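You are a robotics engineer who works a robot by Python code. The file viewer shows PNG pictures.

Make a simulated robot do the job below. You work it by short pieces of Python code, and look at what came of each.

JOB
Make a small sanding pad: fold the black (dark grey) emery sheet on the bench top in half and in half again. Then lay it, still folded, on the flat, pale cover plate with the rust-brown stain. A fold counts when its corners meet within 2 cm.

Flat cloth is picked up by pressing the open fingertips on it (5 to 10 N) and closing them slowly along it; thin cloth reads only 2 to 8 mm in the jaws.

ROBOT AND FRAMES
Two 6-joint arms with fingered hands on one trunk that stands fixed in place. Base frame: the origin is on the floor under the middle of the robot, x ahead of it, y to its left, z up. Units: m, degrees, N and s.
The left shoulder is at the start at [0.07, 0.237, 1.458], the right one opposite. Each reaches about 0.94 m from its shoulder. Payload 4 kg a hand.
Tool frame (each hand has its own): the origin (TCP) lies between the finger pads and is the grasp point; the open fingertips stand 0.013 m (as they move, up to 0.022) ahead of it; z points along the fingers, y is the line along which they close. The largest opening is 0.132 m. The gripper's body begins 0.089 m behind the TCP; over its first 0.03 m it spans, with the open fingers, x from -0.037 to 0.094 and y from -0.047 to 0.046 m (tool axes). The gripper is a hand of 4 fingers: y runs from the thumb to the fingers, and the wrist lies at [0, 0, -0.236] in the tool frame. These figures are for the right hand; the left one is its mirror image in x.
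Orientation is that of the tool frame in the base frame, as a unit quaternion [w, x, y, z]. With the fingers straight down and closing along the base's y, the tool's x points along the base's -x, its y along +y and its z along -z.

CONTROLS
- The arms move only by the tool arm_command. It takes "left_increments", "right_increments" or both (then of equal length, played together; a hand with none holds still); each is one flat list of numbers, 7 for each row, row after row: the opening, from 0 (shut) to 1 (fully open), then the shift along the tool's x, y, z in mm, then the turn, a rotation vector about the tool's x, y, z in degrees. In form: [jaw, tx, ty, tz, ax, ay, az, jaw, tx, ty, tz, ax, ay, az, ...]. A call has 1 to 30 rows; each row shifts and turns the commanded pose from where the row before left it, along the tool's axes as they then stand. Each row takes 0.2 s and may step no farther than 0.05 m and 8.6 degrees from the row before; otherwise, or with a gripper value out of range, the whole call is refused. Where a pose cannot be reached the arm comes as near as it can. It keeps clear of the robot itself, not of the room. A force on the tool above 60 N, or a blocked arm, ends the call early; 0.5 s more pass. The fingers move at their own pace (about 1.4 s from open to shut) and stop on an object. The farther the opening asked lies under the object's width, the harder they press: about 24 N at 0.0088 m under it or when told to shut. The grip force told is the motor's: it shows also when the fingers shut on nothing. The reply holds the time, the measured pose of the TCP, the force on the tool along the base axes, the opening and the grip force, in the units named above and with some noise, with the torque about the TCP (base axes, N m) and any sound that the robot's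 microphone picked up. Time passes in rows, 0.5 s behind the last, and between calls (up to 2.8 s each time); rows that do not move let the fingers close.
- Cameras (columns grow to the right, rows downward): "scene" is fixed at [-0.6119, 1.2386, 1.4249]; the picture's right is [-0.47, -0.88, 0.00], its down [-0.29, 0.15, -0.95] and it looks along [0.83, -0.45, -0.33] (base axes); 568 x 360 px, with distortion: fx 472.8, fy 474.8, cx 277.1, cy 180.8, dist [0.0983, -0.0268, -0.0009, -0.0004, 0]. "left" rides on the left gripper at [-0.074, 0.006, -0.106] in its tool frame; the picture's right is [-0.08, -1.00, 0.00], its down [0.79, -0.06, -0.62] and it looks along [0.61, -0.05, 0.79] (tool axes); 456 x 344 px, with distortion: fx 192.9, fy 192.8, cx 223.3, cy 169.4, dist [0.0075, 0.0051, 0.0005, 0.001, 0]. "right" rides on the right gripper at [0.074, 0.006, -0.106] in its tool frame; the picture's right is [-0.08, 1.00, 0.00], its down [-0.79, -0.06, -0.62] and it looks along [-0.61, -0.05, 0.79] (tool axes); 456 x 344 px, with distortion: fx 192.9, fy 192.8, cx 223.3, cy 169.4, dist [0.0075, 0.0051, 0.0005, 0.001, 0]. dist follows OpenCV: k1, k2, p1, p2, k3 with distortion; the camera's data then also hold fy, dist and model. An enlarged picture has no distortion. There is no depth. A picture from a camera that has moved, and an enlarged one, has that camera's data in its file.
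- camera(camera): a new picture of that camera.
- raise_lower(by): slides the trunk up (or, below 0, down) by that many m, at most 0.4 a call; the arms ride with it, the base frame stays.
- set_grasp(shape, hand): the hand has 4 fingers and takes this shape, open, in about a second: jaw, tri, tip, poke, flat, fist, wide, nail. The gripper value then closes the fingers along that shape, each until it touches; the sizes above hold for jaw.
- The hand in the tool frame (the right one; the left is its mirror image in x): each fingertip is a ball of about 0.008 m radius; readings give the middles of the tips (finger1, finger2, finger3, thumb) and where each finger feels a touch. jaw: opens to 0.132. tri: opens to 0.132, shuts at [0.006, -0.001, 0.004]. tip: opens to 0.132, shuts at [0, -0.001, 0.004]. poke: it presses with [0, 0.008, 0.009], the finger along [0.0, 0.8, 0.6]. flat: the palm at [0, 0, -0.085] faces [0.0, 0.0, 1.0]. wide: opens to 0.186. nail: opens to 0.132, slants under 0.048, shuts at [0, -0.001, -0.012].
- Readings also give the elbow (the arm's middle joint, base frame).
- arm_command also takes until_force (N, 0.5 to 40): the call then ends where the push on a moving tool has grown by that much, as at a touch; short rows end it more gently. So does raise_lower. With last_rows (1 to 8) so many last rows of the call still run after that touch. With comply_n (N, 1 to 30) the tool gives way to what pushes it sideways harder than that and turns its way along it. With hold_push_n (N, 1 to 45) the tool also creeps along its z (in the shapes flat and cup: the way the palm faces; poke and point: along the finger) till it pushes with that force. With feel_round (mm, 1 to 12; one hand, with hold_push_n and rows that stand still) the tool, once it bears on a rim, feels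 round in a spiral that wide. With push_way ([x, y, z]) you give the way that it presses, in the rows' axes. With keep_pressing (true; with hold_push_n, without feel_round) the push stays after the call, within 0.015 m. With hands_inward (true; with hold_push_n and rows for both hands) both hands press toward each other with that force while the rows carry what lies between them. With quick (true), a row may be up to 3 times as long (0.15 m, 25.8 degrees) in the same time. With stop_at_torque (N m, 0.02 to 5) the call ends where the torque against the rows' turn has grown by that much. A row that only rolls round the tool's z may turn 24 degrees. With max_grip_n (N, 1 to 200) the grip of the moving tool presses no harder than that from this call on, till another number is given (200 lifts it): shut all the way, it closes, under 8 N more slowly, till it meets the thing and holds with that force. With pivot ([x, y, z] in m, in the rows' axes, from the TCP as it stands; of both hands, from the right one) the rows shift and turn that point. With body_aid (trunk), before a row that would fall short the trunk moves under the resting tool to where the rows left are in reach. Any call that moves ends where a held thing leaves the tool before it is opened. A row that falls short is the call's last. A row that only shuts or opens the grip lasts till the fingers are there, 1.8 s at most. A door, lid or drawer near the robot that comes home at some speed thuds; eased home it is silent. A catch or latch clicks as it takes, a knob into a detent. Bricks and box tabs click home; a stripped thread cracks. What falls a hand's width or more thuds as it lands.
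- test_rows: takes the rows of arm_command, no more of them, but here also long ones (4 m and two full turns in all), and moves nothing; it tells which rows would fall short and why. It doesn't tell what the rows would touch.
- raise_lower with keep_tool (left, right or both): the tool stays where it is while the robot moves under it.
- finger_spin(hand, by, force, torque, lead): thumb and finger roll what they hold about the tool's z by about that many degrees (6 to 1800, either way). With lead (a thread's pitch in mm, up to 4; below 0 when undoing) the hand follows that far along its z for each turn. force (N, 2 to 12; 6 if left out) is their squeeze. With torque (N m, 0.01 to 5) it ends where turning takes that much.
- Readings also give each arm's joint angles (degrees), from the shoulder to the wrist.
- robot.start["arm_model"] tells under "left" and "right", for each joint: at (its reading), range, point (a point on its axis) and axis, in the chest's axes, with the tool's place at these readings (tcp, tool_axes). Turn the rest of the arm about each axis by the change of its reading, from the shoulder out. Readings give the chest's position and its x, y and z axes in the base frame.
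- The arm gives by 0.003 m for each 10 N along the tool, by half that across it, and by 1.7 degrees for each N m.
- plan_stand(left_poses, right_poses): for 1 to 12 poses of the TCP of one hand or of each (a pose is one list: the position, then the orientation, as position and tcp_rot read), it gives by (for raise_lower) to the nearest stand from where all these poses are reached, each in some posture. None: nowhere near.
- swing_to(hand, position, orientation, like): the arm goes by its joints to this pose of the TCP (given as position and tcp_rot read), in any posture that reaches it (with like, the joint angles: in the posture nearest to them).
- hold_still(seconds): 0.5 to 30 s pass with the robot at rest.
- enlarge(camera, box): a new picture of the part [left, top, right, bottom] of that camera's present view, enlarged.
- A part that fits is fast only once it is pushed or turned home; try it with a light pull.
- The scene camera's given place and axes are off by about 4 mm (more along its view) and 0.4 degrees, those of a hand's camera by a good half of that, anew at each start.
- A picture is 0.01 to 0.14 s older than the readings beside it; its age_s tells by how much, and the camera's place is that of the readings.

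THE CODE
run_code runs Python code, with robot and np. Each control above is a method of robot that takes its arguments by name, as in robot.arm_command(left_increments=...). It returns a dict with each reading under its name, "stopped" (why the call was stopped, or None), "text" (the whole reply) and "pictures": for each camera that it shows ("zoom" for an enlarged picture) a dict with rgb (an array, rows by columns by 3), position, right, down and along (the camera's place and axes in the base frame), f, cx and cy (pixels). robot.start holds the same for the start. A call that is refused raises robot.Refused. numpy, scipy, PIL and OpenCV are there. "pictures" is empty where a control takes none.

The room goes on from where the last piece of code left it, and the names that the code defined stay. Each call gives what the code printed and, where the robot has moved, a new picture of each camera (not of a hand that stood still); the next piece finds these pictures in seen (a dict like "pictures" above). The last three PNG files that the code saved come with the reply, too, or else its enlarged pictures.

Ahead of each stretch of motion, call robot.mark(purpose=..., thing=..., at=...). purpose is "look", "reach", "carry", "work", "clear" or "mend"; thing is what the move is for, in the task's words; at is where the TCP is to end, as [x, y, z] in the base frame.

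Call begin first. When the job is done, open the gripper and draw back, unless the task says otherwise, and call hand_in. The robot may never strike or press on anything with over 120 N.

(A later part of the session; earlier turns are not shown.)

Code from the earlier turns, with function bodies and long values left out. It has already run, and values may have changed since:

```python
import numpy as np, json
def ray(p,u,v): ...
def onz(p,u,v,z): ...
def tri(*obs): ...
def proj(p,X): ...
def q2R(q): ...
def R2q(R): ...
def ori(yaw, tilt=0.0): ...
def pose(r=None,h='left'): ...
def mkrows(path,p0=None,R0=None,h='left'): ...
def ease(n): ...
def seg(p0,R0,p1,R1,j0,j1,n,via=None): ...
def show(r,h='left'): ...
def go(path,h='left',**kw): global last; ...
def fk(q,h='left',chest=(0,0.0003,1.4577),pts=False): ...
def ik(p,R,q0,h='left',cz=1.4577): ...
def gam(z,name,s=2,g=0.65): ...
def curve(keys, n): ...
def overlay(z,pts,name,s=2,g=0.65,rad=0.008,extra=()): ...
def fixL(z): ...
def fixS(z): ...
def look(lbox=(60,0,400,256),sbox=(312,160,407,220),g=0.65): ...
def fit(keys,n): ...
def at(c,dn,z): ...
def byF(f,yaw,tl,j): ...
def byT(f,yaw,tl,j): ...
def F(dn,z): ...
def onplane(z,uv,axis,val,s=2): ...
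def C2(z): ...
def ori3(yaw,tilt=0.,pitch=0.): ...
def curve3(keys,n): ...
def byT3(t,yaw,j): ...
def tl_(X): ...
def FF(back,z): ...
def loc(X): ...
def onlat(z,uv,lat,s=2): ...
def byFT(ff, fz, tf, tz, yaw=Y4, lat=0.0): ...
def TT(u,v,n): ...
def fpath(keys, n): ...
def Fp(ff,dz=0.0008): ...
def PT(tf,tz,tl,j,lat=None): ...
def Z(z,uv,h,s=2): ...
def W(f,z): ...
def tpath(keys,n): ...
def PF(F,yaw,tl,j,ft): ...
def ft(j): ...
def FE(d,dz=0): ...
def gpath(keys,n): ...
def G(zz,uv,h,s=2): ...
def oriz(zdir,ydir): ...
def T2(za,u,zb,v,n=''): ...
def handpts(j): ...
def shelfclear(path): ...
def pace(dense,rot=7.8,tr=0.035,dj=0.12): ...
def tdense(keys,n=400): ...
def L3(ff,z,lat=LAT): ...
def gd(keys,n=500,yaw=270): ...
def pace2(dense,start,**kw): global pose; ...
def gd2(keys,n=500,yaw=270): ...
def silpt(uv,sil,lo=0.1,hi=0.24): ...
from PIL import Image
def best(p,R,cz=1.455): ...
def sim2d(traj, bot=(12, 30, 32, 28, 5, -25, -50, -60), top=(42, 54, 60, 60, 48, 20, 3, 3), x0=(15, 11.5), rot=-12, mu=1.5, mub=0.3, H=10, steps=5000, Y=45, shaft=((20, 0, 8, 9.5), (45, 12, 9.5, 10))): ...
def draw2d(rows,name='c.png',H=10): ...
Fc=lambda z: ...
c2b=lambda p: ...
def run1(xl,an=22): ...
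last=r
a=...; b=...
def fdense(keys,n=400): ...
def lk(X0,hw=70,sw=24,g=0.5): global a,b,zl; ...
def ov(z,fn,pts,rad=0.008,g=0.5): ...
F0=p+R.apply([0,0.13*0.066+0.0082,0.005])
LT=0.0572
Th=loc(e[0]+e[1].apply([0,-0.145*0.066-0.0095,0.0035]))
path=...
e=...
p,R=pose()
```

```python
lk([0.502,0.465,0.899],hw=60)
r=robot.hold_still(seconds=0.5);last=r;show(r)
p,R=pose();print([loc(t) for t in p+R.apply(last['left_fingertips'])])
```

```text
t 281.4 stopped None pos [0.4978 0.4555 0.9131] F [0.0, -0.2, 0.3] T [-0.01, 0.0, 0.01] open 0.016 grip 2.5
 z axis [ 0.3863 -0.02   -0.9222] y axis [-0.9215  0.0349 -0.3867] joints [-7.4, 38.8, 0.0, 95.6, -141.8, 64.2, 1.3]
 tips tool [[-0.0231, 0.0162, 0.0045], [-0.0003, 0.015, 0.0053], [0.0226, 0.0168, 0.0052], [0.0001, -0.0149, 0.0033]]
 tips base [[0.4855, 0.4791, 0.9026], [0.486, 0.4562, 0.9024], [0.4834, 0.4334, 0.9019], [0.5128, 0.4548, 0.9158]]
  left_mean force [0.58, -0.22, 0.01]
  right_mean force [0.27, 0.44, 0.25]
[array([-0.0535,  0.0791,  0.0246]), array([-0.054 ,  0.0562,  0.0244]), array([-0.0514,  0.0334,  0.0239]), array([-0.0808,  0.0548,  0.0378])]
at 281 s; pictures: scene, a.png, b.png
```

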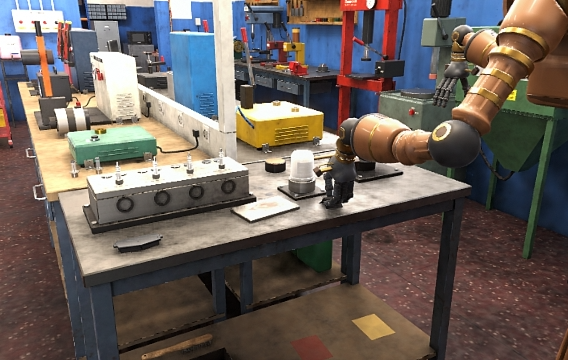

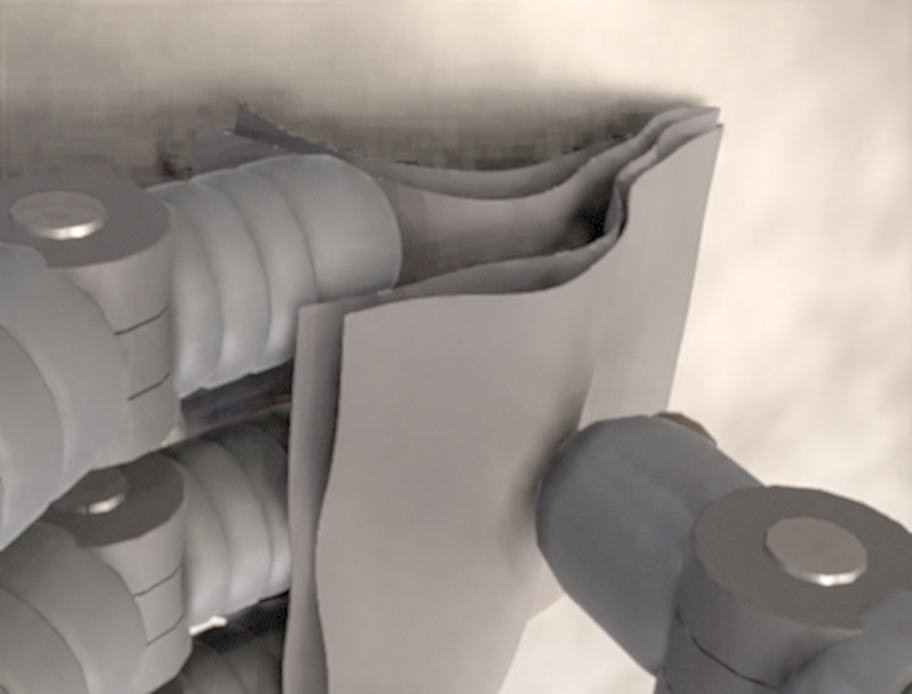

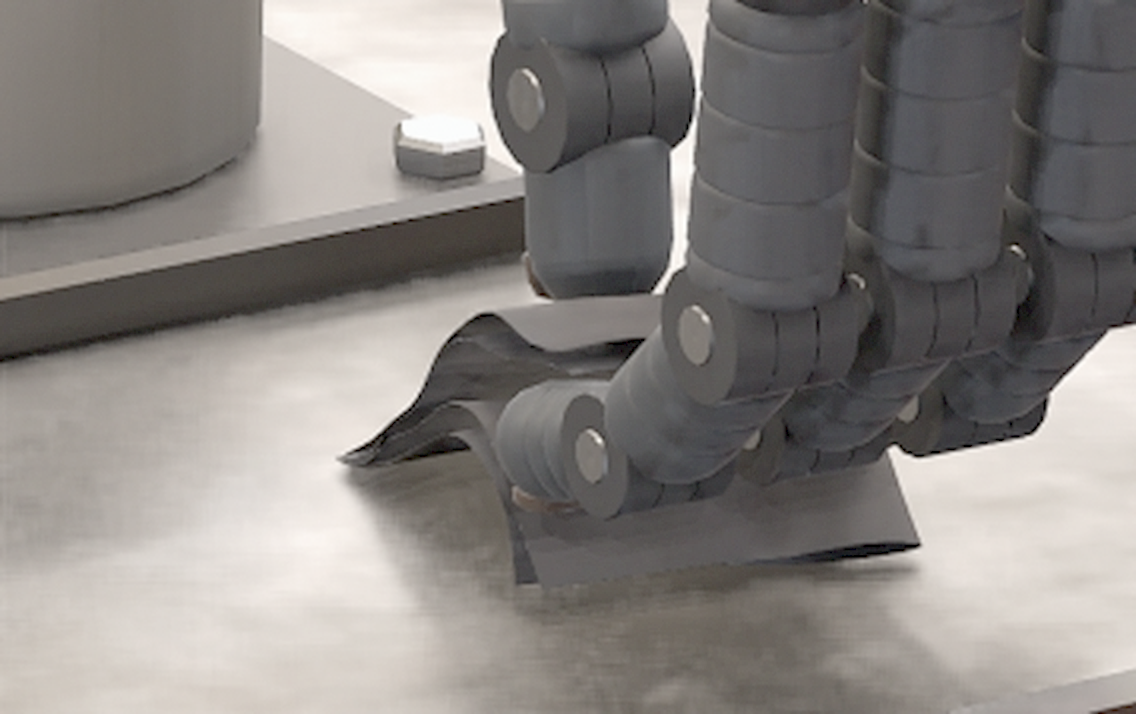

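```python
for u,v,n in (((345,315),(545,350),'TO'),((300,308),(552,372),'TI'),((240,104),(516,583),'BO'),((196,130),(538,586),'BI'),((721,125),(337,459),'crease')): TT(u,v,n)
for nm,pts in (('BI a',((690,125),(640,140),(590,170),(540,193),(490,199),(440,195),(400,183),(196,130))),('BO a',((718,108),(690,107),(650,122),(600,147),(550,162),(490,170),(430,168),(370,162),(320,148),(280,128),(240,104)))):
  for lat in (0.082,0.084):
    P=np.array([onlat(a,uv,lat) for uv in pts])[:,[0,2]]*1000;d=np.diff(P,axis=0)
    print(nm,lat,P.round(0).tolist(),np.cumsum(np.linalg.norm(d,axis=1)).round(0),np.degrees(np.arctan2(d[:,1],d[:,0])).round(0))
im=Image.open('b.png').crop((320,280,680,620)).resize((1080,1020),Image.BICUBIC)
arr=np.array(im).astype(float)/255
Image.fromarray((np.clip(arr*1.45,0,1)*255).astype('uint8')).save('c.png')
```

```text
TO [0.4852 0.4817 0.9144] loc [-0.0532  0.0817  0.0364] err 0.0019
TI [0.4824 0.4821 0.9125] loc [-0.0504  0.0821  0.0345] err 0.0022
BO [0.4871 0.4844 0.882 ] loc [-0.0551  0.0844  0.004 ] err 0.001
BI [0.4829 0.4834 0.8831] loc [-0.0509  0.0834  0.0051] err 0.0015
crease [0.542  0.4751 0.8777] loc [-0.11    0.0751 -0.0003] err 0.0017
BI a 0.082 [[-94.0, 17.0], [-87.0, 18.0], [-80.0, 23.0], [-74.0, 26.0], [-69.0, 26.0], [-66.0, 24.0], [-63.0, 21.0], [-50.0, 5.0]] [ 6. 15. 22. 26. 31. 35. 55.] [ 15.  32.  25.  -3. -28. -54. -50.]
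BI a 0.084 [[-91.0, 21.0], [-85.0, 23.0], [-78.0, 27.0], [-72.0, 30.0], [-67.0, 30.0], [-64.0, 28.0], [-62.0, 25.0], [-49.0, 10.0]] [ 6. 15. 21. 25. 29. 33. 53.] [ 16.  31.  25.  -1. -28. -54. -50.]
BO a 0.082 [[-98.0, 14.0], [-96.0, 13.0], [-90.0, 15.0], [-83.0, 19.0], [-77.0, 20.0], [-72.0, 20.0], [-67.0, 19.0], [-62.0, 16.0], [-59.0, 12.0], [-58.0, 7.0], [-56.0, 0.0]] [ 3.  9. 17. 23. 28. 33. 39. 44. 49. 56.] [-20.  21.  28.  15.   0. -22. -31. -52. -70. -74.]
BO a 0.084 [[-95.0, 18.0], [-93.0, 17.0], [-88.0, 20.0], [-80.0, 23.0], [-75.0, 25.0], [-70.0, 25.0], [-65.0, 23.0], [-61.0, 20.0], [-58.0, 16.0], [-56.0, 12.0], [-54.0, 5.0]] [ 3.  8. 16. 22. 27. 32. 37. 42. 47. 54.] [-23.  22.  27.  16.   0. -22. -30. -53. -69. -75.]
at 281 s; pictures: c.png
```

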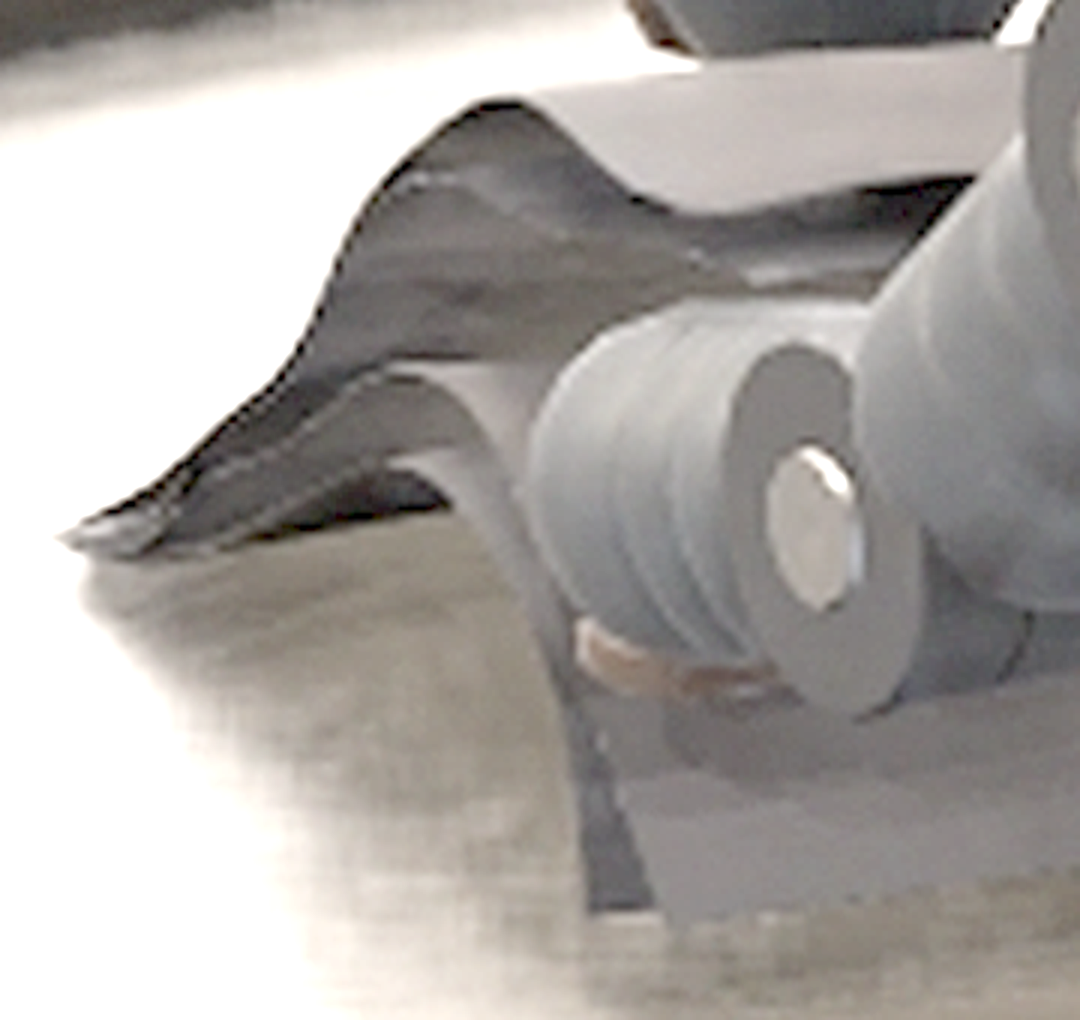

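```python
W0=np.array([0.512,0.642,0.878]);nW=np.array([np.cos(np.radians(9)),np.sin(np.radians(9)),0]);uW=np.array([-nW[1],nW[0],0])
def W3(d,z,w=0.): return W0+nW*d+uW*w+np.array([0,0,z])
def wloc(X): X=np.array(X)-W0;return np.array([X@nW,X@uW,X[2]]).round(4)
p,R=pose()
keys=[(p,88,22.8,0),(p+[-0.002,0.003,0.022],88.5,27,0),(p+[-0.004,0.07,0.042],93,32,0),(W3(-0.022,0.068),99,33,0)]
path=fit(keys,13)
print(robot.test_rows(left_increments=mkrows(path))['text'])
robot.mark(purpose='carry',thing='emery sheet (to the cover plate)',at=[float(x) for x in path[-1][0]])
r=go(path,max_grip_n=3)
p,R=pose();lk(p+np.array([0.008,0.008,-0.014]),hw=62,sw=26)
print([wloc(t) for t in p+R.apply(last['left_fingertips'])])
```

```text
every row is in reach
left fingertips at the last pose, as now bent (base frame): [[0.475, 0.66, 0.933], [0.479, 0.638, 0.934], [0.482, 0.615, 0.933], [0.503, 0.641, 0.952]]
t 282.6 stopped stopped in row 4 (left hand): the held thing left the tool; the commanded pose is now the measured one pos [0.4989 0.4584 0.9311] F [0.7, 0.5, -0.1] T [0.04, 0.02, 0.01] open 0.0039 grip 0.0
 z axis [ 0.4512 -0.0117 -0.8923] y axis [-0.892   0.0248 -0.4514] joints [-11.4, 43.0, 0.0, 99.9, -140.8, 59.1, 6.3]
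 tips tool [[-0.0223, 0.0116, 0.0058], [-0.0001, 0.0109, 0.0059], [0.0227, 0.0111, 0.006], [0.0003, -0.0107, 0.0026]]
 tips base [[0.4918, 0.4809, 0.9207], [0.4918, 0.4587, 0.9209], [0.4911, 0.4359, 0.9207], [0.5096, 0.4578, 0.9336]]
[array([-0.0452, -0.1559,  0.0427]), array([-0.0486, -0.1779,  0.0429]), array([-0.0529, -0.2003,  0.0427]), array([-0.0312, -0.1816,  0.0556])]
at 283 s; pictures: scene, left, a.png, b.png
```

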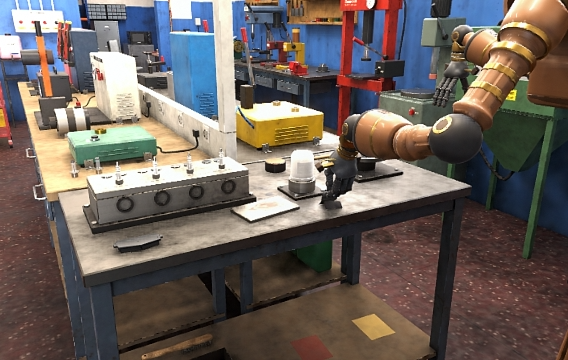

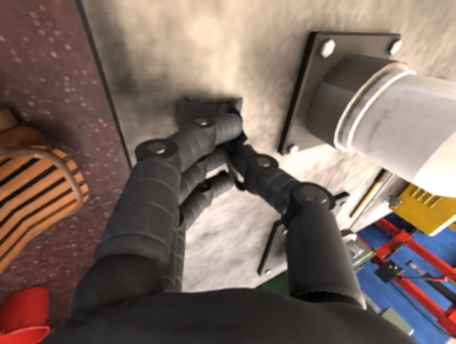

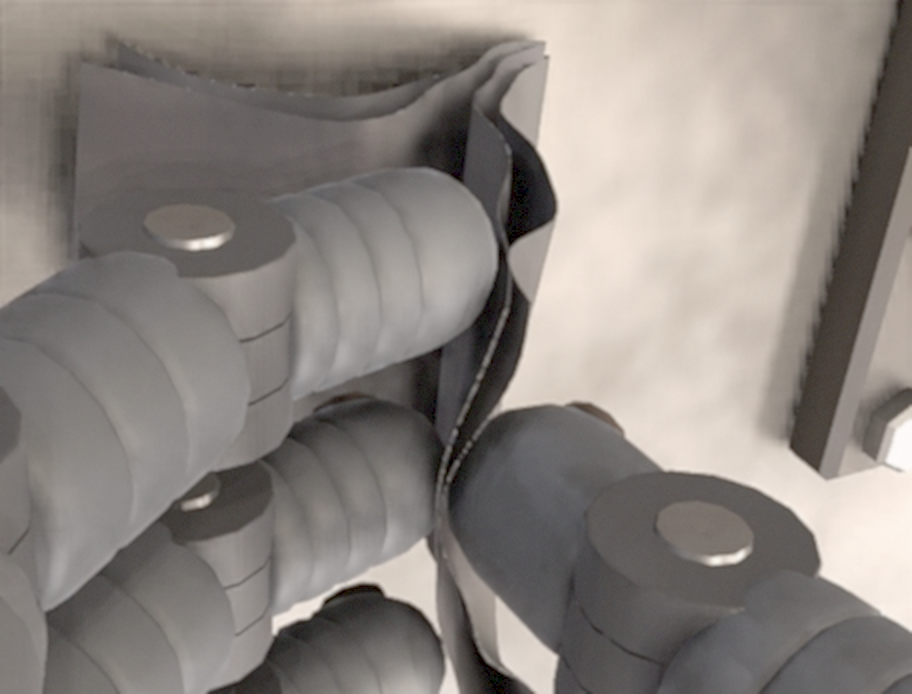

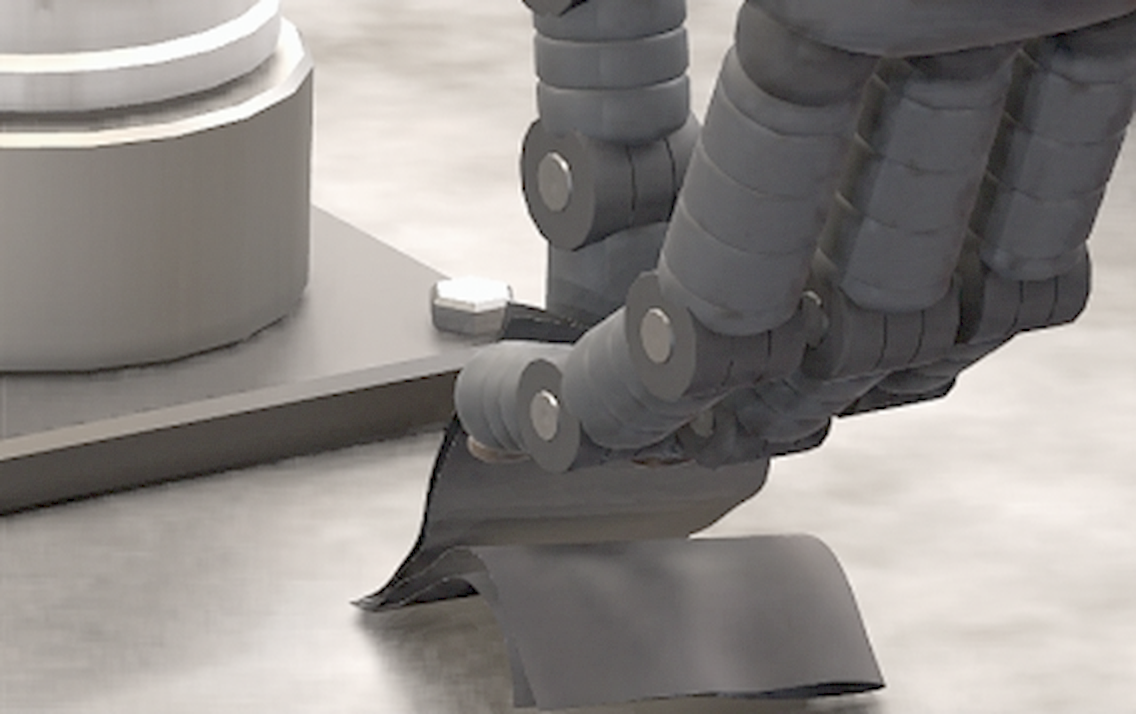

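```python
Cr=TT((547,57),(351,602),'crease');TT((80,60),(538,708),'BI');TT((118,38),(514,708),'BO');TT((478,108),(447,425),'TI edge?')
p,R=pose();print(p,Cr-p)
keys=[(p,88.4,26.8,0),(p+[0.002,0.004,0.018],89,27,0),(p+[-0.006,0.07,0.031],93,28,0),(W3(-0.050,0.078),98.5,29,0),(W3(-0.049,0.066),99,29,0)]
path=[(p,R,0.0),(p,R,0.0)]+fit(keys,13)
print(robot.test_rows(left_increments=mkrows(path))['text'])
robot.mark(purpose='carry',thing='emery sheet (to the cover plate)',at=[float(x) for x in path[-1][0]])
r=go(path,max_grip_n=3)
p,R=pose();lk(p+np.array([0.012,0.012,-0.03]),hw=66,sw=28)
print([wloc(t) for t in p+R.apply(last['left_fingertips'])])
```

```text
crease [0.5365 0.4835 0.8796] loc [-0.1045  0.0835  0.0016] err 0.0016
BI [0.4789 0.4906 0.8859] loc [-0.0469  0.0906  0.0079] err 0.0011
BO [0.4831 0.4918 0.8845] loc [-0.0511  0.0918  0.0065] err 0.0011
TI edge? [0.5017 0.4939 0.9204] loc [-0.0697  0.0939  0.0424] err 0.0006
[0.4989 0.4584 0.9311] [ 0.0376  0.0251 -0.0515]
every row is in reach
left fingertips at the last pose, as now bent (base frame): [[0.457, 0.658, 0.941], [0.455, 0.635, 0.936], [0.464, 0.613, 0.941], [0.469, 0.637, 0.946]]
t 287.6 stopped None pos [0.4589 0.6354 0.9468] F [-0.3, -0.4, 0.4] T [0.03, 0.01, 0.02] open 0.0 grip 3.2
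 z axis [ 0.4796  0.0795 -0.8739] y axis [-0.8629 -0.1381 -0.4862] joints [-22.2, 65.3, 0.0, 85.2, -116.5, 37.0, 6.6]
 tips tool [[-0.023, 0.0005, 0.0046], [-0.0008, 0.009, 0.0071], [0.0233, 0.0007, 0.0052], [0.0005, -0.0088, 0.0045]]
 tips base [[0.457, 0.6584, 0.9426], [0.4544, 0.6355, 0.9362], [0.4645, 0.6127, 0.9419], [0.4687, 0.6365, 0.9471]]
[array([-0.0517,  0.0248,  0.0646]), array([-0.0579,  0.0026,  0.0582]), array([-0.0515, -0.0215,  0.0639]), array([-0.0436,  0.0013,  0.0691])]
at 288 s; pictures: scene, left, a.png, b.png
```

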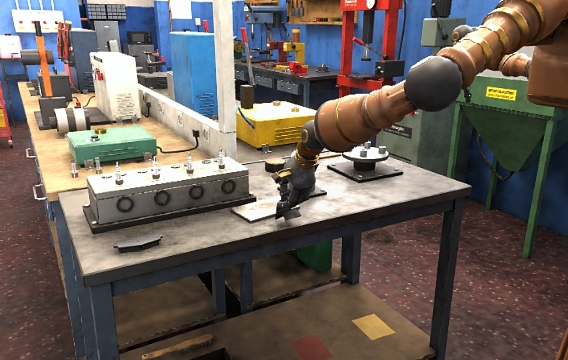

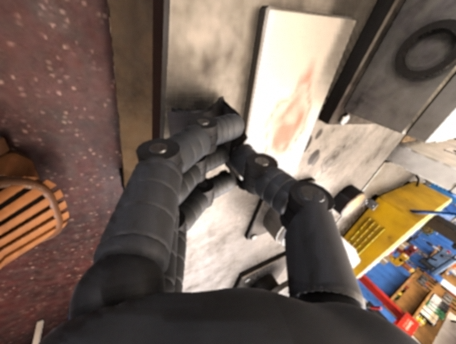

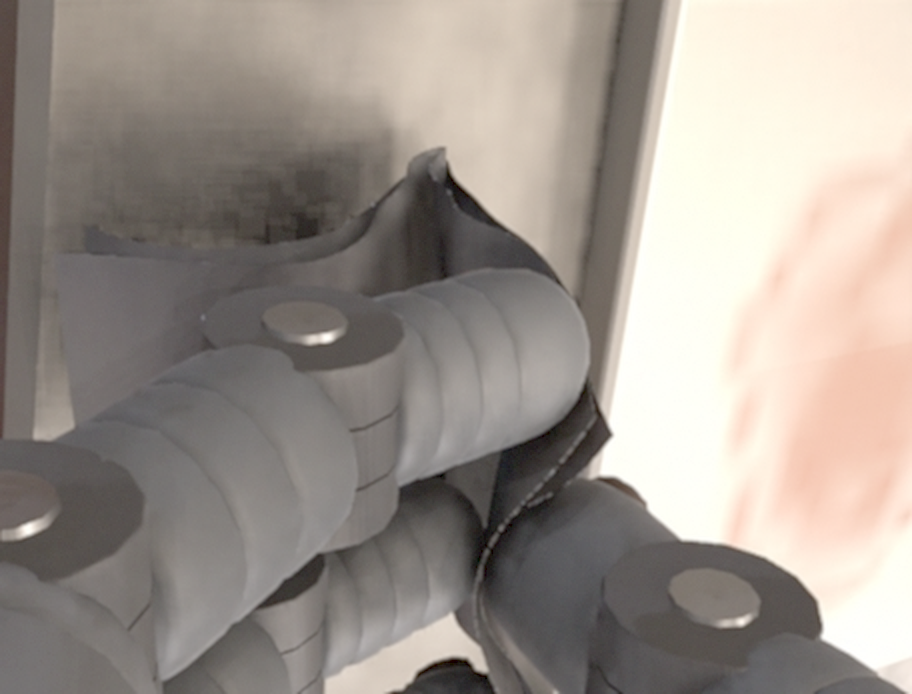

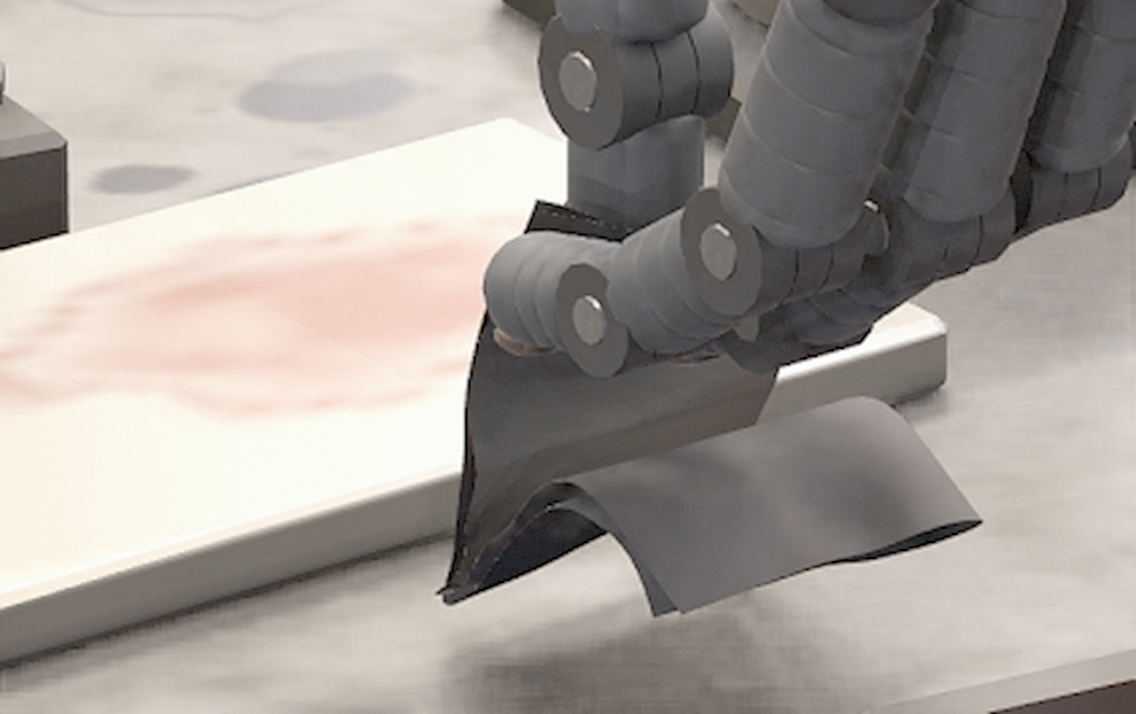

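```python
def TW(u,v,n):
    X,e=tri((a,(u[0]+.5)/2-.5,(u[1]+.5)/2-.5),(b,(v[0]+.5)/2-.5,(v[1]+.5)/2-.5));print(n,wloc(X),'err',np.round(e[0],4));return X
def onw(z,uv,w,s=2):
    o,dd=ray(z,(uv[0]+.5)/s-.5,(uv[1]+.5)/s-.5);t=(w-(o-W0)@uW)/(dd@uW);return wloc(o+t*dd)
def ZW(z,uv,h,s=2): return wloc(onz(z,(uv[0]+.5)/s-.5,(uv[1]+.5)/s-.5,0.878+h))
TW((443,148),(441,592),'crease');TW((60,253),(683,613),'BI');TW((90,227),(655,615),'BO');TW((611,434),(537,200),'TO')
print('spine tip',[onw(b,(982,521),w) for w in (-0.022,-0.026)])
print('wall a bottom',ZW(a,(627,5),0),ZW(a,(590,290),0),'chamfer lower',ZW(a,(666,5),0.009),ZW(a,(606,380),0.009),'top',ZW(a,(680,5),0.0105),ZW(a,(617,380),0.0105))
print('wall b bottom',ZW(b,(5,665),0),ZW(b,(450,535),0),ZW(b,(945,382),0),'chamfer lower',ZW(b,(5,610),0.009),ZW(b,(455,476),0.009),ZW(b,(945,334),0.009))
print([onw(b,uv,0.028) for uv in ((441,592),(480,575),(520,520),(555,483),(590,500),(630,560),(683,613))])
```

```text
crease [-0.0246  0.0229  0.0066] err 0.0006
BI [-0.0776  0.0215  0.0218] err 0.0006
BO [-0.074   0.0235  0.0207] err 0.0006
TO [-0.0423  0.0192  0.0704] err 0.0009
spine tip [array([-0.0877, -0.022 ,  0.0274]), array([-0.083 , -0.026 ,  0.0248])]
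wall a bottom [0.0051 0.0364 0.    ] [ 0.0062 -0.0031  0.    ] chamfer lower [0.0044 0.0385 0.009 ] [ 0.0048 -0.0135  0.009 ] top [0.0054 0.0388 0.0105] [ 0.0057 -0.0129  0.0105]
wall b bottom [0.0044 0.0781 0.    ] [0.0035 0.001  0.    ] [ 0.0051 -0.0929  0.    ] chamfer lower [0.0031 0.0788 0.009 ] [0.0035 0.0001 0.009 ] [ 0.0028 -0.0908  0.009 ]
[array([-0.0304,  0.028 ,  0.01  ]), array([-0.0394,  0.028 ,  0.0157]), array([-0.0486,  0.028 ,  0.0271]), array([-0.0564,  0.028 ,  0.0353]), array([-0.0643,  0.028 ,  0.0354]), array([-0.0732,  0.028 ,  0.0297]), array([-0.0849,  0.028 ,  0.0259])]
at 288 s; pictures: none, as the robot has not moved
```

```python
W0=W0+0.0045*nW
WL=0.002
def PFw(d,z,tl,j,yaw=99,w=None): return (byF(W3(d,z,WL if w is None else w),yaw,tl,j),ori(yaw,tl),j)
p,R=pose();print(wloc(p+R.apply([0,0.0082,0.005])))
tab=[(-0.057,0.060,29,0),(-0.048,0.057,29,0),(-0.039,0.0545,29,0),(-0.033,0.0535,29,0),(-0.0305,0.053,29,0),(-0.030,0.0515,29,0.05),(-0.030,0.049,30,0.10),(-0.031,0.045,32,0.15),(-0.0325,0.040,34,0.15),(-0.0345,0.0355,36,0.15),(-0.036,0.032,37,0.15)]
path=[PFw(*t) for t in tab]
print(robot.test_rows(left_increments=mkrows(path))['text'])
robot.mark(purpose='mend',thing='emery sheet (crease against the plate, fingers deeper into the gape)',at=[float(x) for x in path[-1][0]])
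r=go(path)
p,R=pose();lk(W3(-0.028,0.018,0.012),hw=62,sw=26)
print([wloc(t) for t in p+R.apply(last['left_fingertips'])])
```

```text
[-0.0627  0.0018  0.0604]
every row is in reach
left fingertips at the last pose, as now bent (base frame): [[0.49, 0.664, 0.92], [0.49, 0.64, 0.914], [0.498, 0.618, 0.92], [0.502, 0.642, 0.926]]
t 290.3 stopped None pos [0.4925 0.6396 0.9239] F [1.2, -0.2, -0.7] T [0.0, 0.0, -0.01] open 0.0203 grip 0.1
 z axis [ 0.5929  0.09   -0.8002] y axis [-0.79   -0.1275 -0.5997] joints [-14.7, 55.9, 0.0, 77.8, -118.3, 31.8, -3.3]
 tips tool [[-0.0225, 0.0181, 0.005], [-0.0002, 0.0175, 0.0054], [0.023, 0.0184, 0.005], [0.0001, -0.019, 0.0033]]
 tips base [[0.4777, 0.66, 0.9089], [0.4818, 0.6381, 0.9091], [0.4845, 0.615, 0.909], [0.5095, 0.6422, 0.9327]]
[array([-0.0356,  0.0231,  0.0309]), array([-0.0349,  0.0008,  0.0311]), array([-0.0359, -0.0224,  0.031 ]), array([-0.007 ,  0.0006,  0.0547])]
at 290 s; pictures: scene, left, a.png, b.png
```

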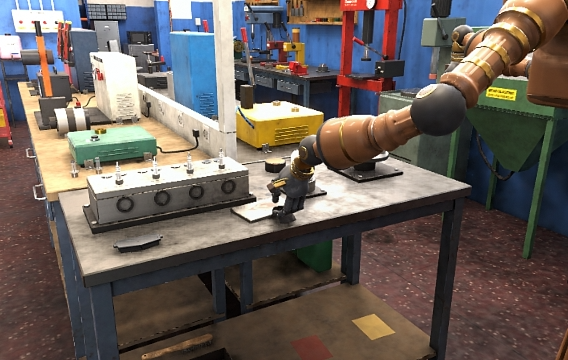

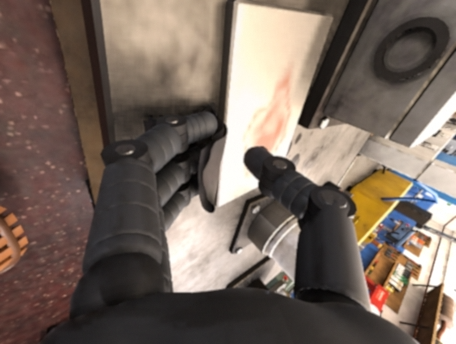

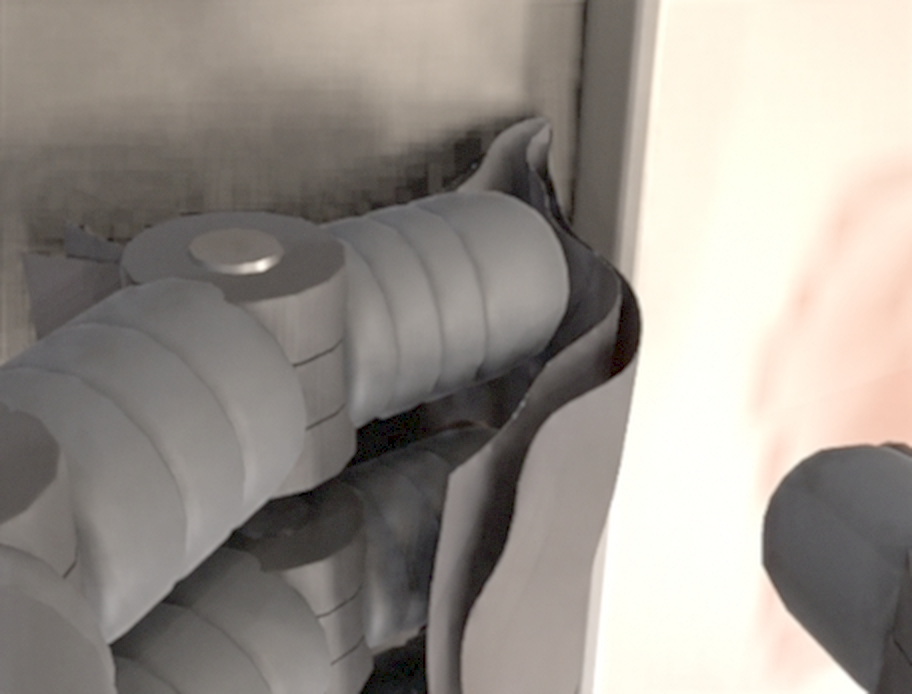

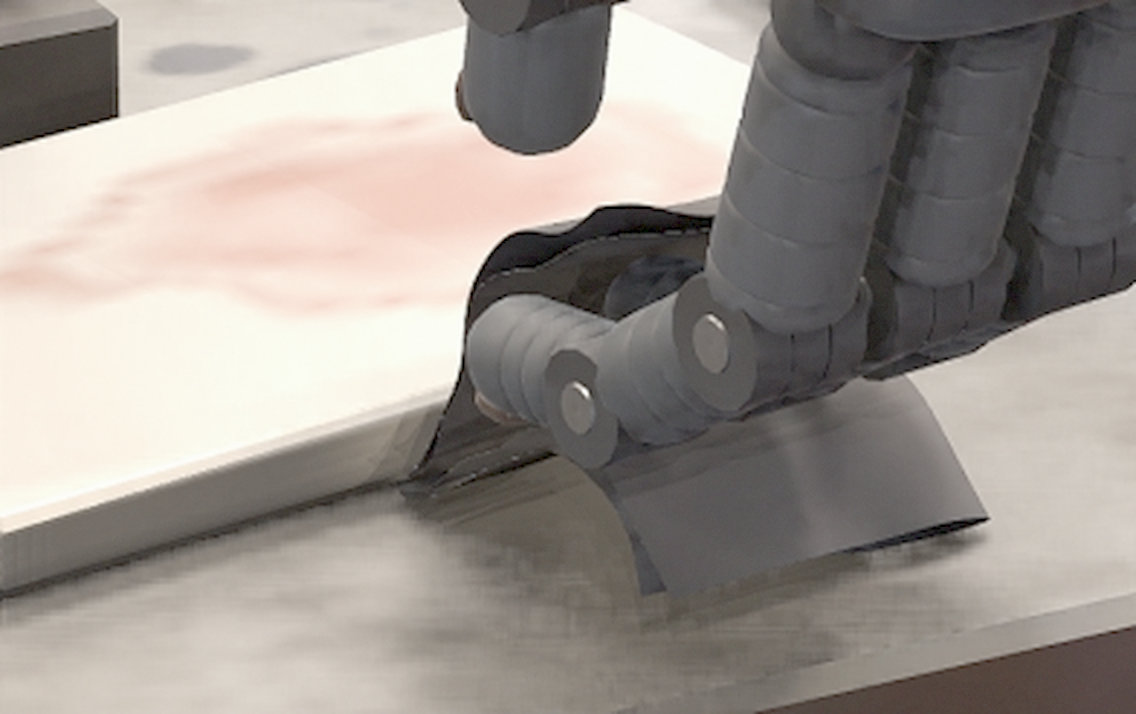

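```python
TW((545,119),(400,487),'crease');TW((23,252),(668,597),'BI');TW((67,227),(642,595),'BO');TW((450,472),(585,240),'TI');TW((545,420),(598,208),'TO');TW((640,340),(500,243),'TO ridge')
print('spine tip',[onw(b,(989,518),w) for w in (-0.024,-0.028)])
print('bottom',[onw(b,uv,0.026) for uv in ((400,487),(450,478),(500,465),(550,450),(590,470),(620,510),(668,597))])
print('top',[onw(b,uv,0.025) for uv in ((425,462),(450,400),(466,340),(475,285),(500,243),(560,230),(598,208))])
print('wall',ZW(a,(583,30),0),ZW(a,(572,215),0),ZW(b,(5,597),0),ZW(b,(390,484),0))
```

```text
crease [-0.0072  0.0266  0.0021] err 0.0003
BI [-0.0631  0.0247  0.0058] err 0.0004
BO [-0.0588  0.0257  0.0049] err 0.0004
TI [-0.0493  0.0259  0.0517] err 0.0019
TO [-0.043   0.0239  0.0523] err 0.0022
TO ridge [-0.0256  0.0239  0.0423] err 0.0001
spine tip [array([-0.068 , -0.024 ,  0.0056]), array([-0.0631, -0.028 ,  0.0028])]
bottom [array([-0.0059,  0.026 ,  0.0016]), array([-0.0171,  0.026 ,  0.0067]), array([-0.0281,  0.026 ,  0.0124]), array([-0.039 ,  0.026 ,  0.0183]), array([-0.0476,  0.026 ,  0.0184]), array([-0.054,  0.026,  0.015]), array([-0.0641,  0.026 ,  0.0065])]
top [array([-0.0102,  0.025 ,  0.0064]), array([-0.0158,  0.025 ,  0.0172]), array([-0.0194,  0.025 ,  0.0269]), array([-0.0214,  0.025 ,  0.0353]), array([-0.0269,  0.025 ,  0.043 ]), array([-0.0398,  0.025 ,  0.0491]), array([-0.0479,  0.025 ,  0.0547])]
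wall [-0.0016  0.0342  0.    ] [-0.0015  0.014   0.    ] [-0.0009  0.0858  0.    ] [-0.0014  0.0244  0.    ]
at 290 s; pictures: none, as the robot has not moved
```

```python
WL=0.0012
tab=[(-0.0355,0.0315,37,0.11),(-0.036,0.032,37,0.07),(-0.0365,0.032,37,0.04),(-0.037,0.032,37,0.012),(-0.037,0.032,37,0.012),(-0.0372,0.032,37,0.012),(-0.0374,0.032,37,0.012),(-0.0374,0.032,37,0.012),(-0.0376,0.0325,37,0.012),(-0.038,0.034,37,0.012),
(-0.039,0.040,39,0.012),(-0.038,0.049,42,0.012),(-0.032,0.056,44,0.012),(-0.022,0.059,45,0.012),(-0.013,0.057,45,0.012),(-0.011,0.052,44,0.012),(-0.012,0.047,42,0.012),(-0.014,0.043,40,0.012)]
path=[PFw(*t) for t in tab]
print(robot.test_rows(left_increments=mkrows(path))['text'])
robot.mark(purpose='carry',thing='emery sheet (crease end onto the cover plate)',at=[float(x) for x in path[-1][0]])
r=go(path,max_grip_n=3)
p,R=pose();lk(W3(-0.008,0.022,0.012),hw=62,sw=26)
print([wloc(t) for t in p+R.apply(last['left_fingertips'])])
```

```text
every row is in reach
left fingertips at the last pose, as now bent (base frame): [[0.491, 0.664, 0.916], [0.495, 0.642, 0.916], [0.499, 0.619, 0.915], [0.522, 0.646, 0.941]]
t 294.4 stopped None pos [0.5041 0.6425 0.9315] F [0.3, -0.1, 0.0] T [0.01, 0.0, -0.01] open 0.0 grip 2.6
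 z axis [ 0.6379  0.107  -0.7627] y axis [-0.7539 -0.1155 -0.6467] joints [-13.8, 55.2, 0.0, 77.3, -119.1, 29.0, -3.9]
 tips tool [[-0.0239, 0.0031, 0.005], [0.0008, 0.0073, 0.0069], [0.023, 0.0029, 0.0047], [-0.0006, -0.0098, 0.0055]]
 tips base [[0.5012, 0.6663, 0.9258], [0.5031, 0.6416, 0.9215], [0.5085, 0.62, 0.9259], [0.5149, 0.6448, 0.9336]]
[array([-0.0114,  0.0257,  0.0478]), array([-0.0133,  0.001 ,  0.0435]), array([-0.0114, -0.0212,  0.0479]), array([-0.0012,  0.0023,  0.0556])]
at 295 s; pictures: scene, left, a.png, b.png
```

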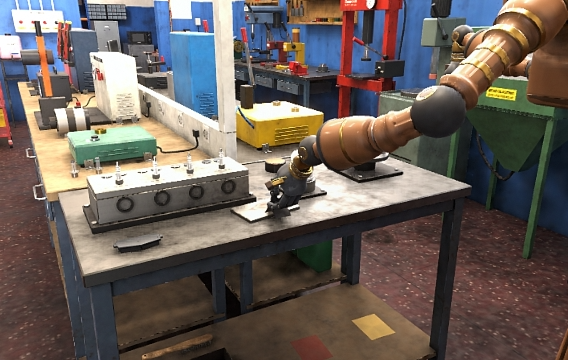

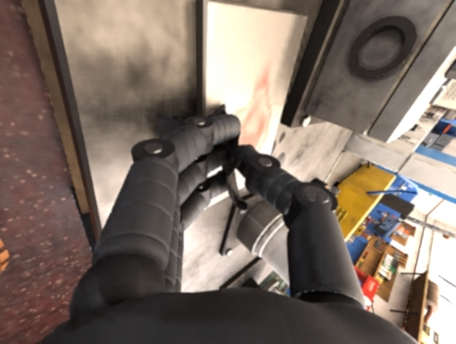

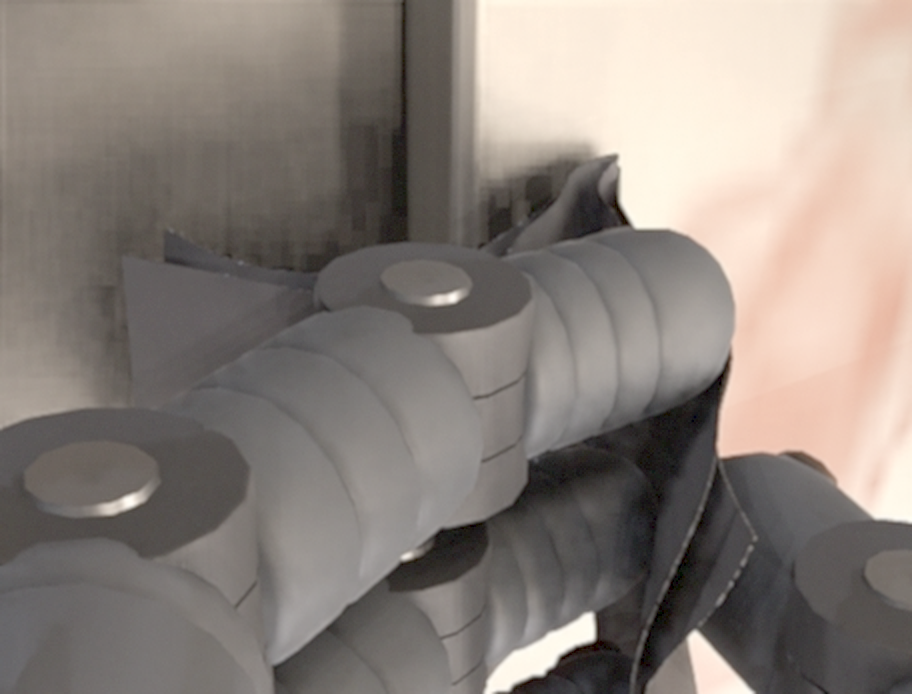

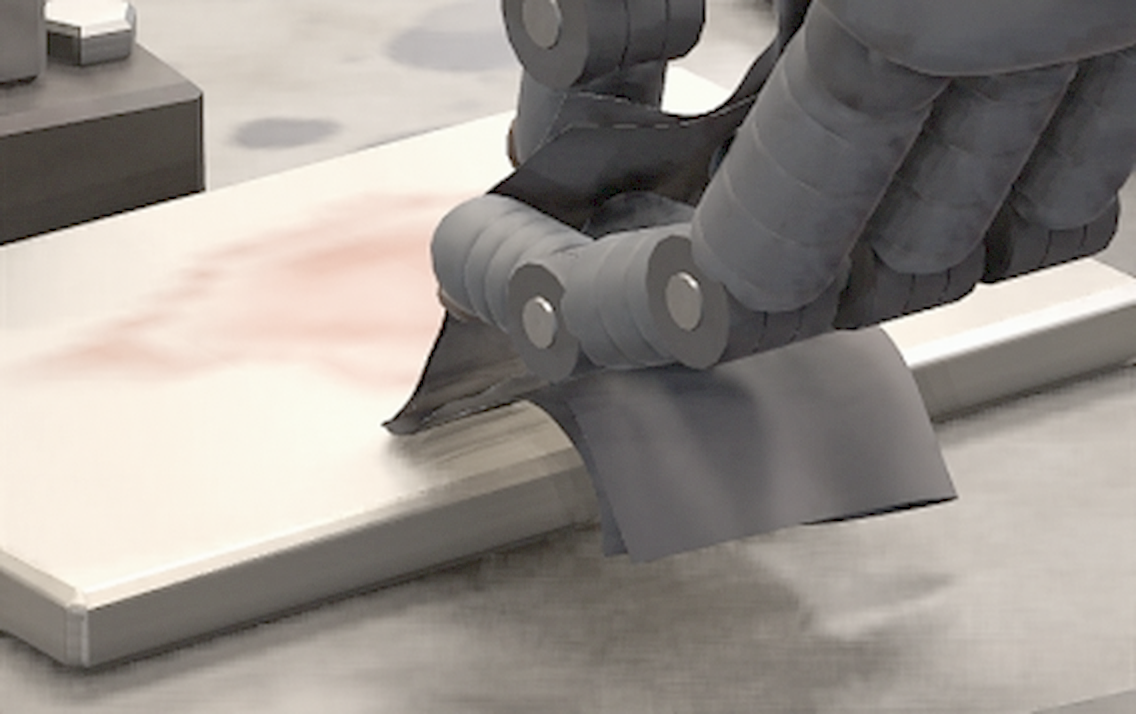

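```python
TW((617,155),(383,426),'crease');TW((123,256),(632,561),'BI');TW((165,229),(605,556),'BO');TW((756,541),(567,92),'TO');
print('spine tip',[onw(b,(957,497),w) for w in (-0.024,-0.028)])
print('bottom',[onw(b,uv,0.026) for uv in ((383,426),(450,420),(500,405),(530,398),(570,412),(595,465),(632,561))])
print('wall',ZW(a,(406,30),0),ZW(a,(409,215),0),ZW(b,(100,662),0),ZW(b,(560,525),0),ZW(b,(1000,400),0))
```

```text
crease [0.0203 0.0236 0.0116] err 0.0002
BI [-0.0374  0.025   0.0125] err 0.0005
BO [-0.0331  0.0263  0.012 ] err 0.0004
TO [-0.0146  0.0184  0.0691] err 0.0005
spine tip [array([-0.0428, -0.024 ,  0.0106]), array([-0.0378, -0.028 ,  0.0079])]
bottom [array([0.0174, 0.026 , 0.0132]), array([0.0021, 0.026 , 0.0192]), array([-0.0091,  0.026 ,  0.0251]), array([-0.0157,  0.026 ,  0.0283]), array([-0.0245,  0.026 ,  0.0293]), array([-0.0299,  0.026 ,  0.0236]), array([-0.0379,  0.026 ,  0.0129])]
wall [0.0004 0.0359 0.    ] [0.0005 0.0165 0.    ] [0.0012 0.0829 0.    ] [0.0011 0.0087 0.    ] [-0.0006 -0.0654  0.    ]
at 295 s; pictures: none, as the robot has not moved
```

```python
tab=[(-0.016,0.043,41,0.012),(-0.019,0.0425,42,0.012),(-0.0205,0.042,43,0.07),(-0.022,0.041,44,0.15),(-0.0245,0.039,44,0.23),(-0.027,0.0365,44,0.3),(-0.0295,0.034,44,0.3),(-0.031,0.0325,44,0.3)]
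path=[PFw(*t) for t in tab]
robot.mark(purpose='mend',thing='emery sheet (fingertips onto the kink of its bottom leg)',at=[float(x) for x in path[-1][0]])
r=go(path)
p,R=pose();lk(W3(-0.014,0.018,0.012),hw=62,sw=26)
print([wloc(t) for t in p+R.apply(last['left_fingertips'])])
```

```text
t 296.6 stopped None pos [0.5032 0.6422 0.932 ] F [0.1, 0.1, 0.1] T [-0.03, -0.02, 0.0] open 0.0392 grip 0.0
 z axis [ 0.6858  0.1055 -0.7201] y axis [-0.7103 -0.1184 -0.6938] joints [-16.2, 55.6, 0.0, 77.7, -116.7, 23.2, -4.9]
 tips tool [[-0.0222, 0.0276, 0.0048], [-0.0001, 0.0285, 0.0045], [0.0223, 0.0264, 0.0054], [-0.0002, -0.0288, 0.0043]]
 tips base [[0.4834, 0.6614, 0.9093], [0.486, 0.6394, 0.909], [0.4917, 0.6176, 0.9099], [0.5266, 0.6463, 0.9489]]
[array([-0.0298,  0.0236,  0.0313]), array([-0.0306,  0.0015,  0.031 ]), array([-0.0284, -0.0209,  0.0319]), array([0.0106, 0.0019, 0.0709])]
at 297 s; pictures: scene, left, a.png, b.png
```

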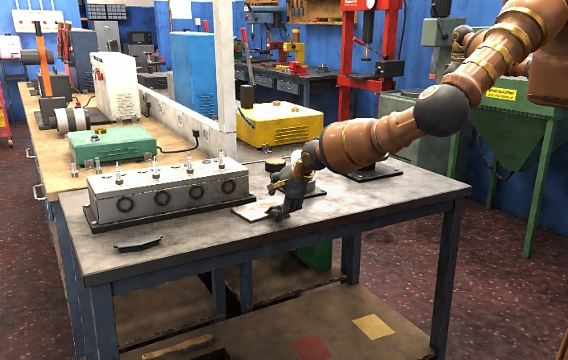

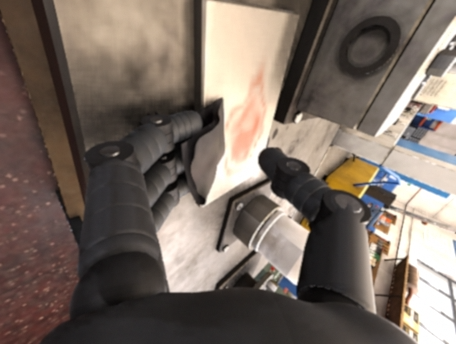

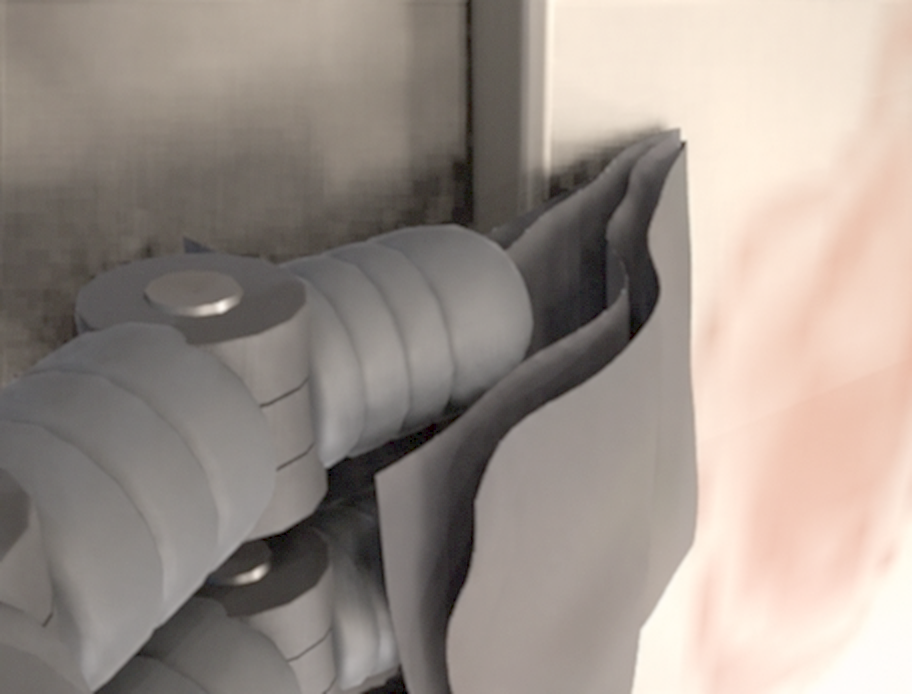

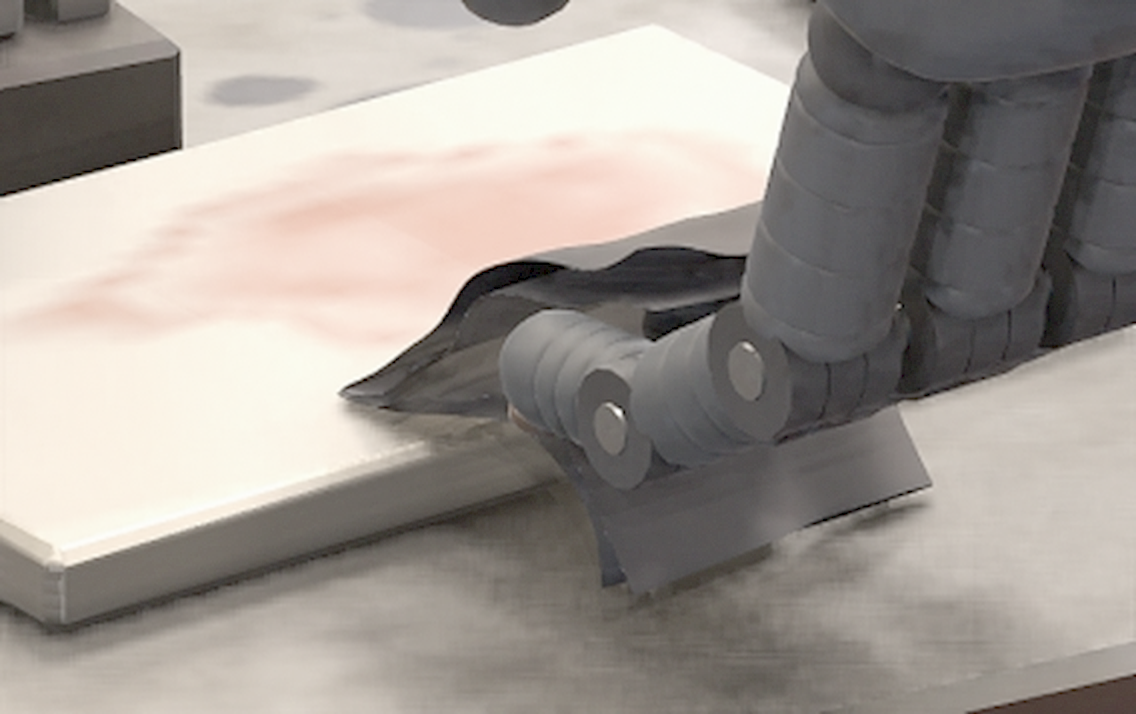

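```python
TW((685,143),(339,393),'crease');TW((184,237),(603,587),'BO');TW((376,474),(645,308),'TI')
print('spine tip',[onw(b,(932,485),w) for w in (-0.024,-0.028)])
for w in (0.025,0.027):
  print('BI',[onw(b,uv,w) for uv in ((385,398),(440,402),(500,402),(535,430),(580,480),(640,597))])
  print('BO',[onw(b,uv,w) for uv in ((345,399),(400,410),(460,416),(505,420),(545,448),(580,495),(597,540),(603,587))])
im=Image.open('b.png').crop((320,240,700,620)).resize((1080,1080),Image.BICUBIC)
arr=np.array(im).astype(float)/255
Image.fromarray((np.clip(arr*1.6,0,1)*255).astype('uint8')).save('c.png')
```

```text
crease [0.0253 0.0234 0.0083] err 0.0005
BO [-0.0327  0.0224  0.0004] err 0.0006
TI [-0.0395  0.02    0.0417] err 0.0013
spine tip [array([-0.0423, -0.024 ,  0.0061]), array([-0.0374, -0.028 ,  0.0033])]
BI [array([0.0132, 0.025 , 0.0123]), array([0.0007, 0.025 , 0.0159]), array([-0.0127,  0.025 ,  0.0204]), array([-0.0204,  0.025 ,  0.0191]), array([-0.0302,  0.025 ,  0.0154]), array([-0.0431,  0.025 ,  0.0034])]
BO [array([0.0224, 0.025 , 0.0091]), array([0.0098, 0.025 , 0.0117]), array([-0.0038,  0.025 ,  0.0154]), array([-0.0138,  0.025 ,  0.0183]), array([-0.0226,  0.025 ,  0.0173]), array([-0.0302,  0.025 ,  0.0132]), array([-0.0339,  0.025 ,  0.0082]), array([-0.0352,  0.025 ,  0.0019])]
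BI [array([0.0104, 0.027 , 0.0138]), array([-0.0021,  0.027 ,  0.0174]), array([-0.0154,  0.027 ,  0.0219]), array([-0.0231,  0.027 ,  0.0205]), array([-0.0329,  0.027 ,  0.0168]), array([-0.0458,  0.027 ,  0.0048])]
BO [array([0.0196, 0.027 , 0.0105]), array([0.007 , 0.027 , 0.0132]), array([-0.0065,  0.027 ,  0.0169]), array([-0.0165,  0.027 ,  0.0197]), array([-0.0253,  0.027 ,  0.0187]), array([-0.0329,  0.027 ,  0.0147]), array([-0.0365,  0.027 ,  0.0096]), array([-0.0378,  0.027 ,  0.0034])]
at 297 s; pictures: c.png
```

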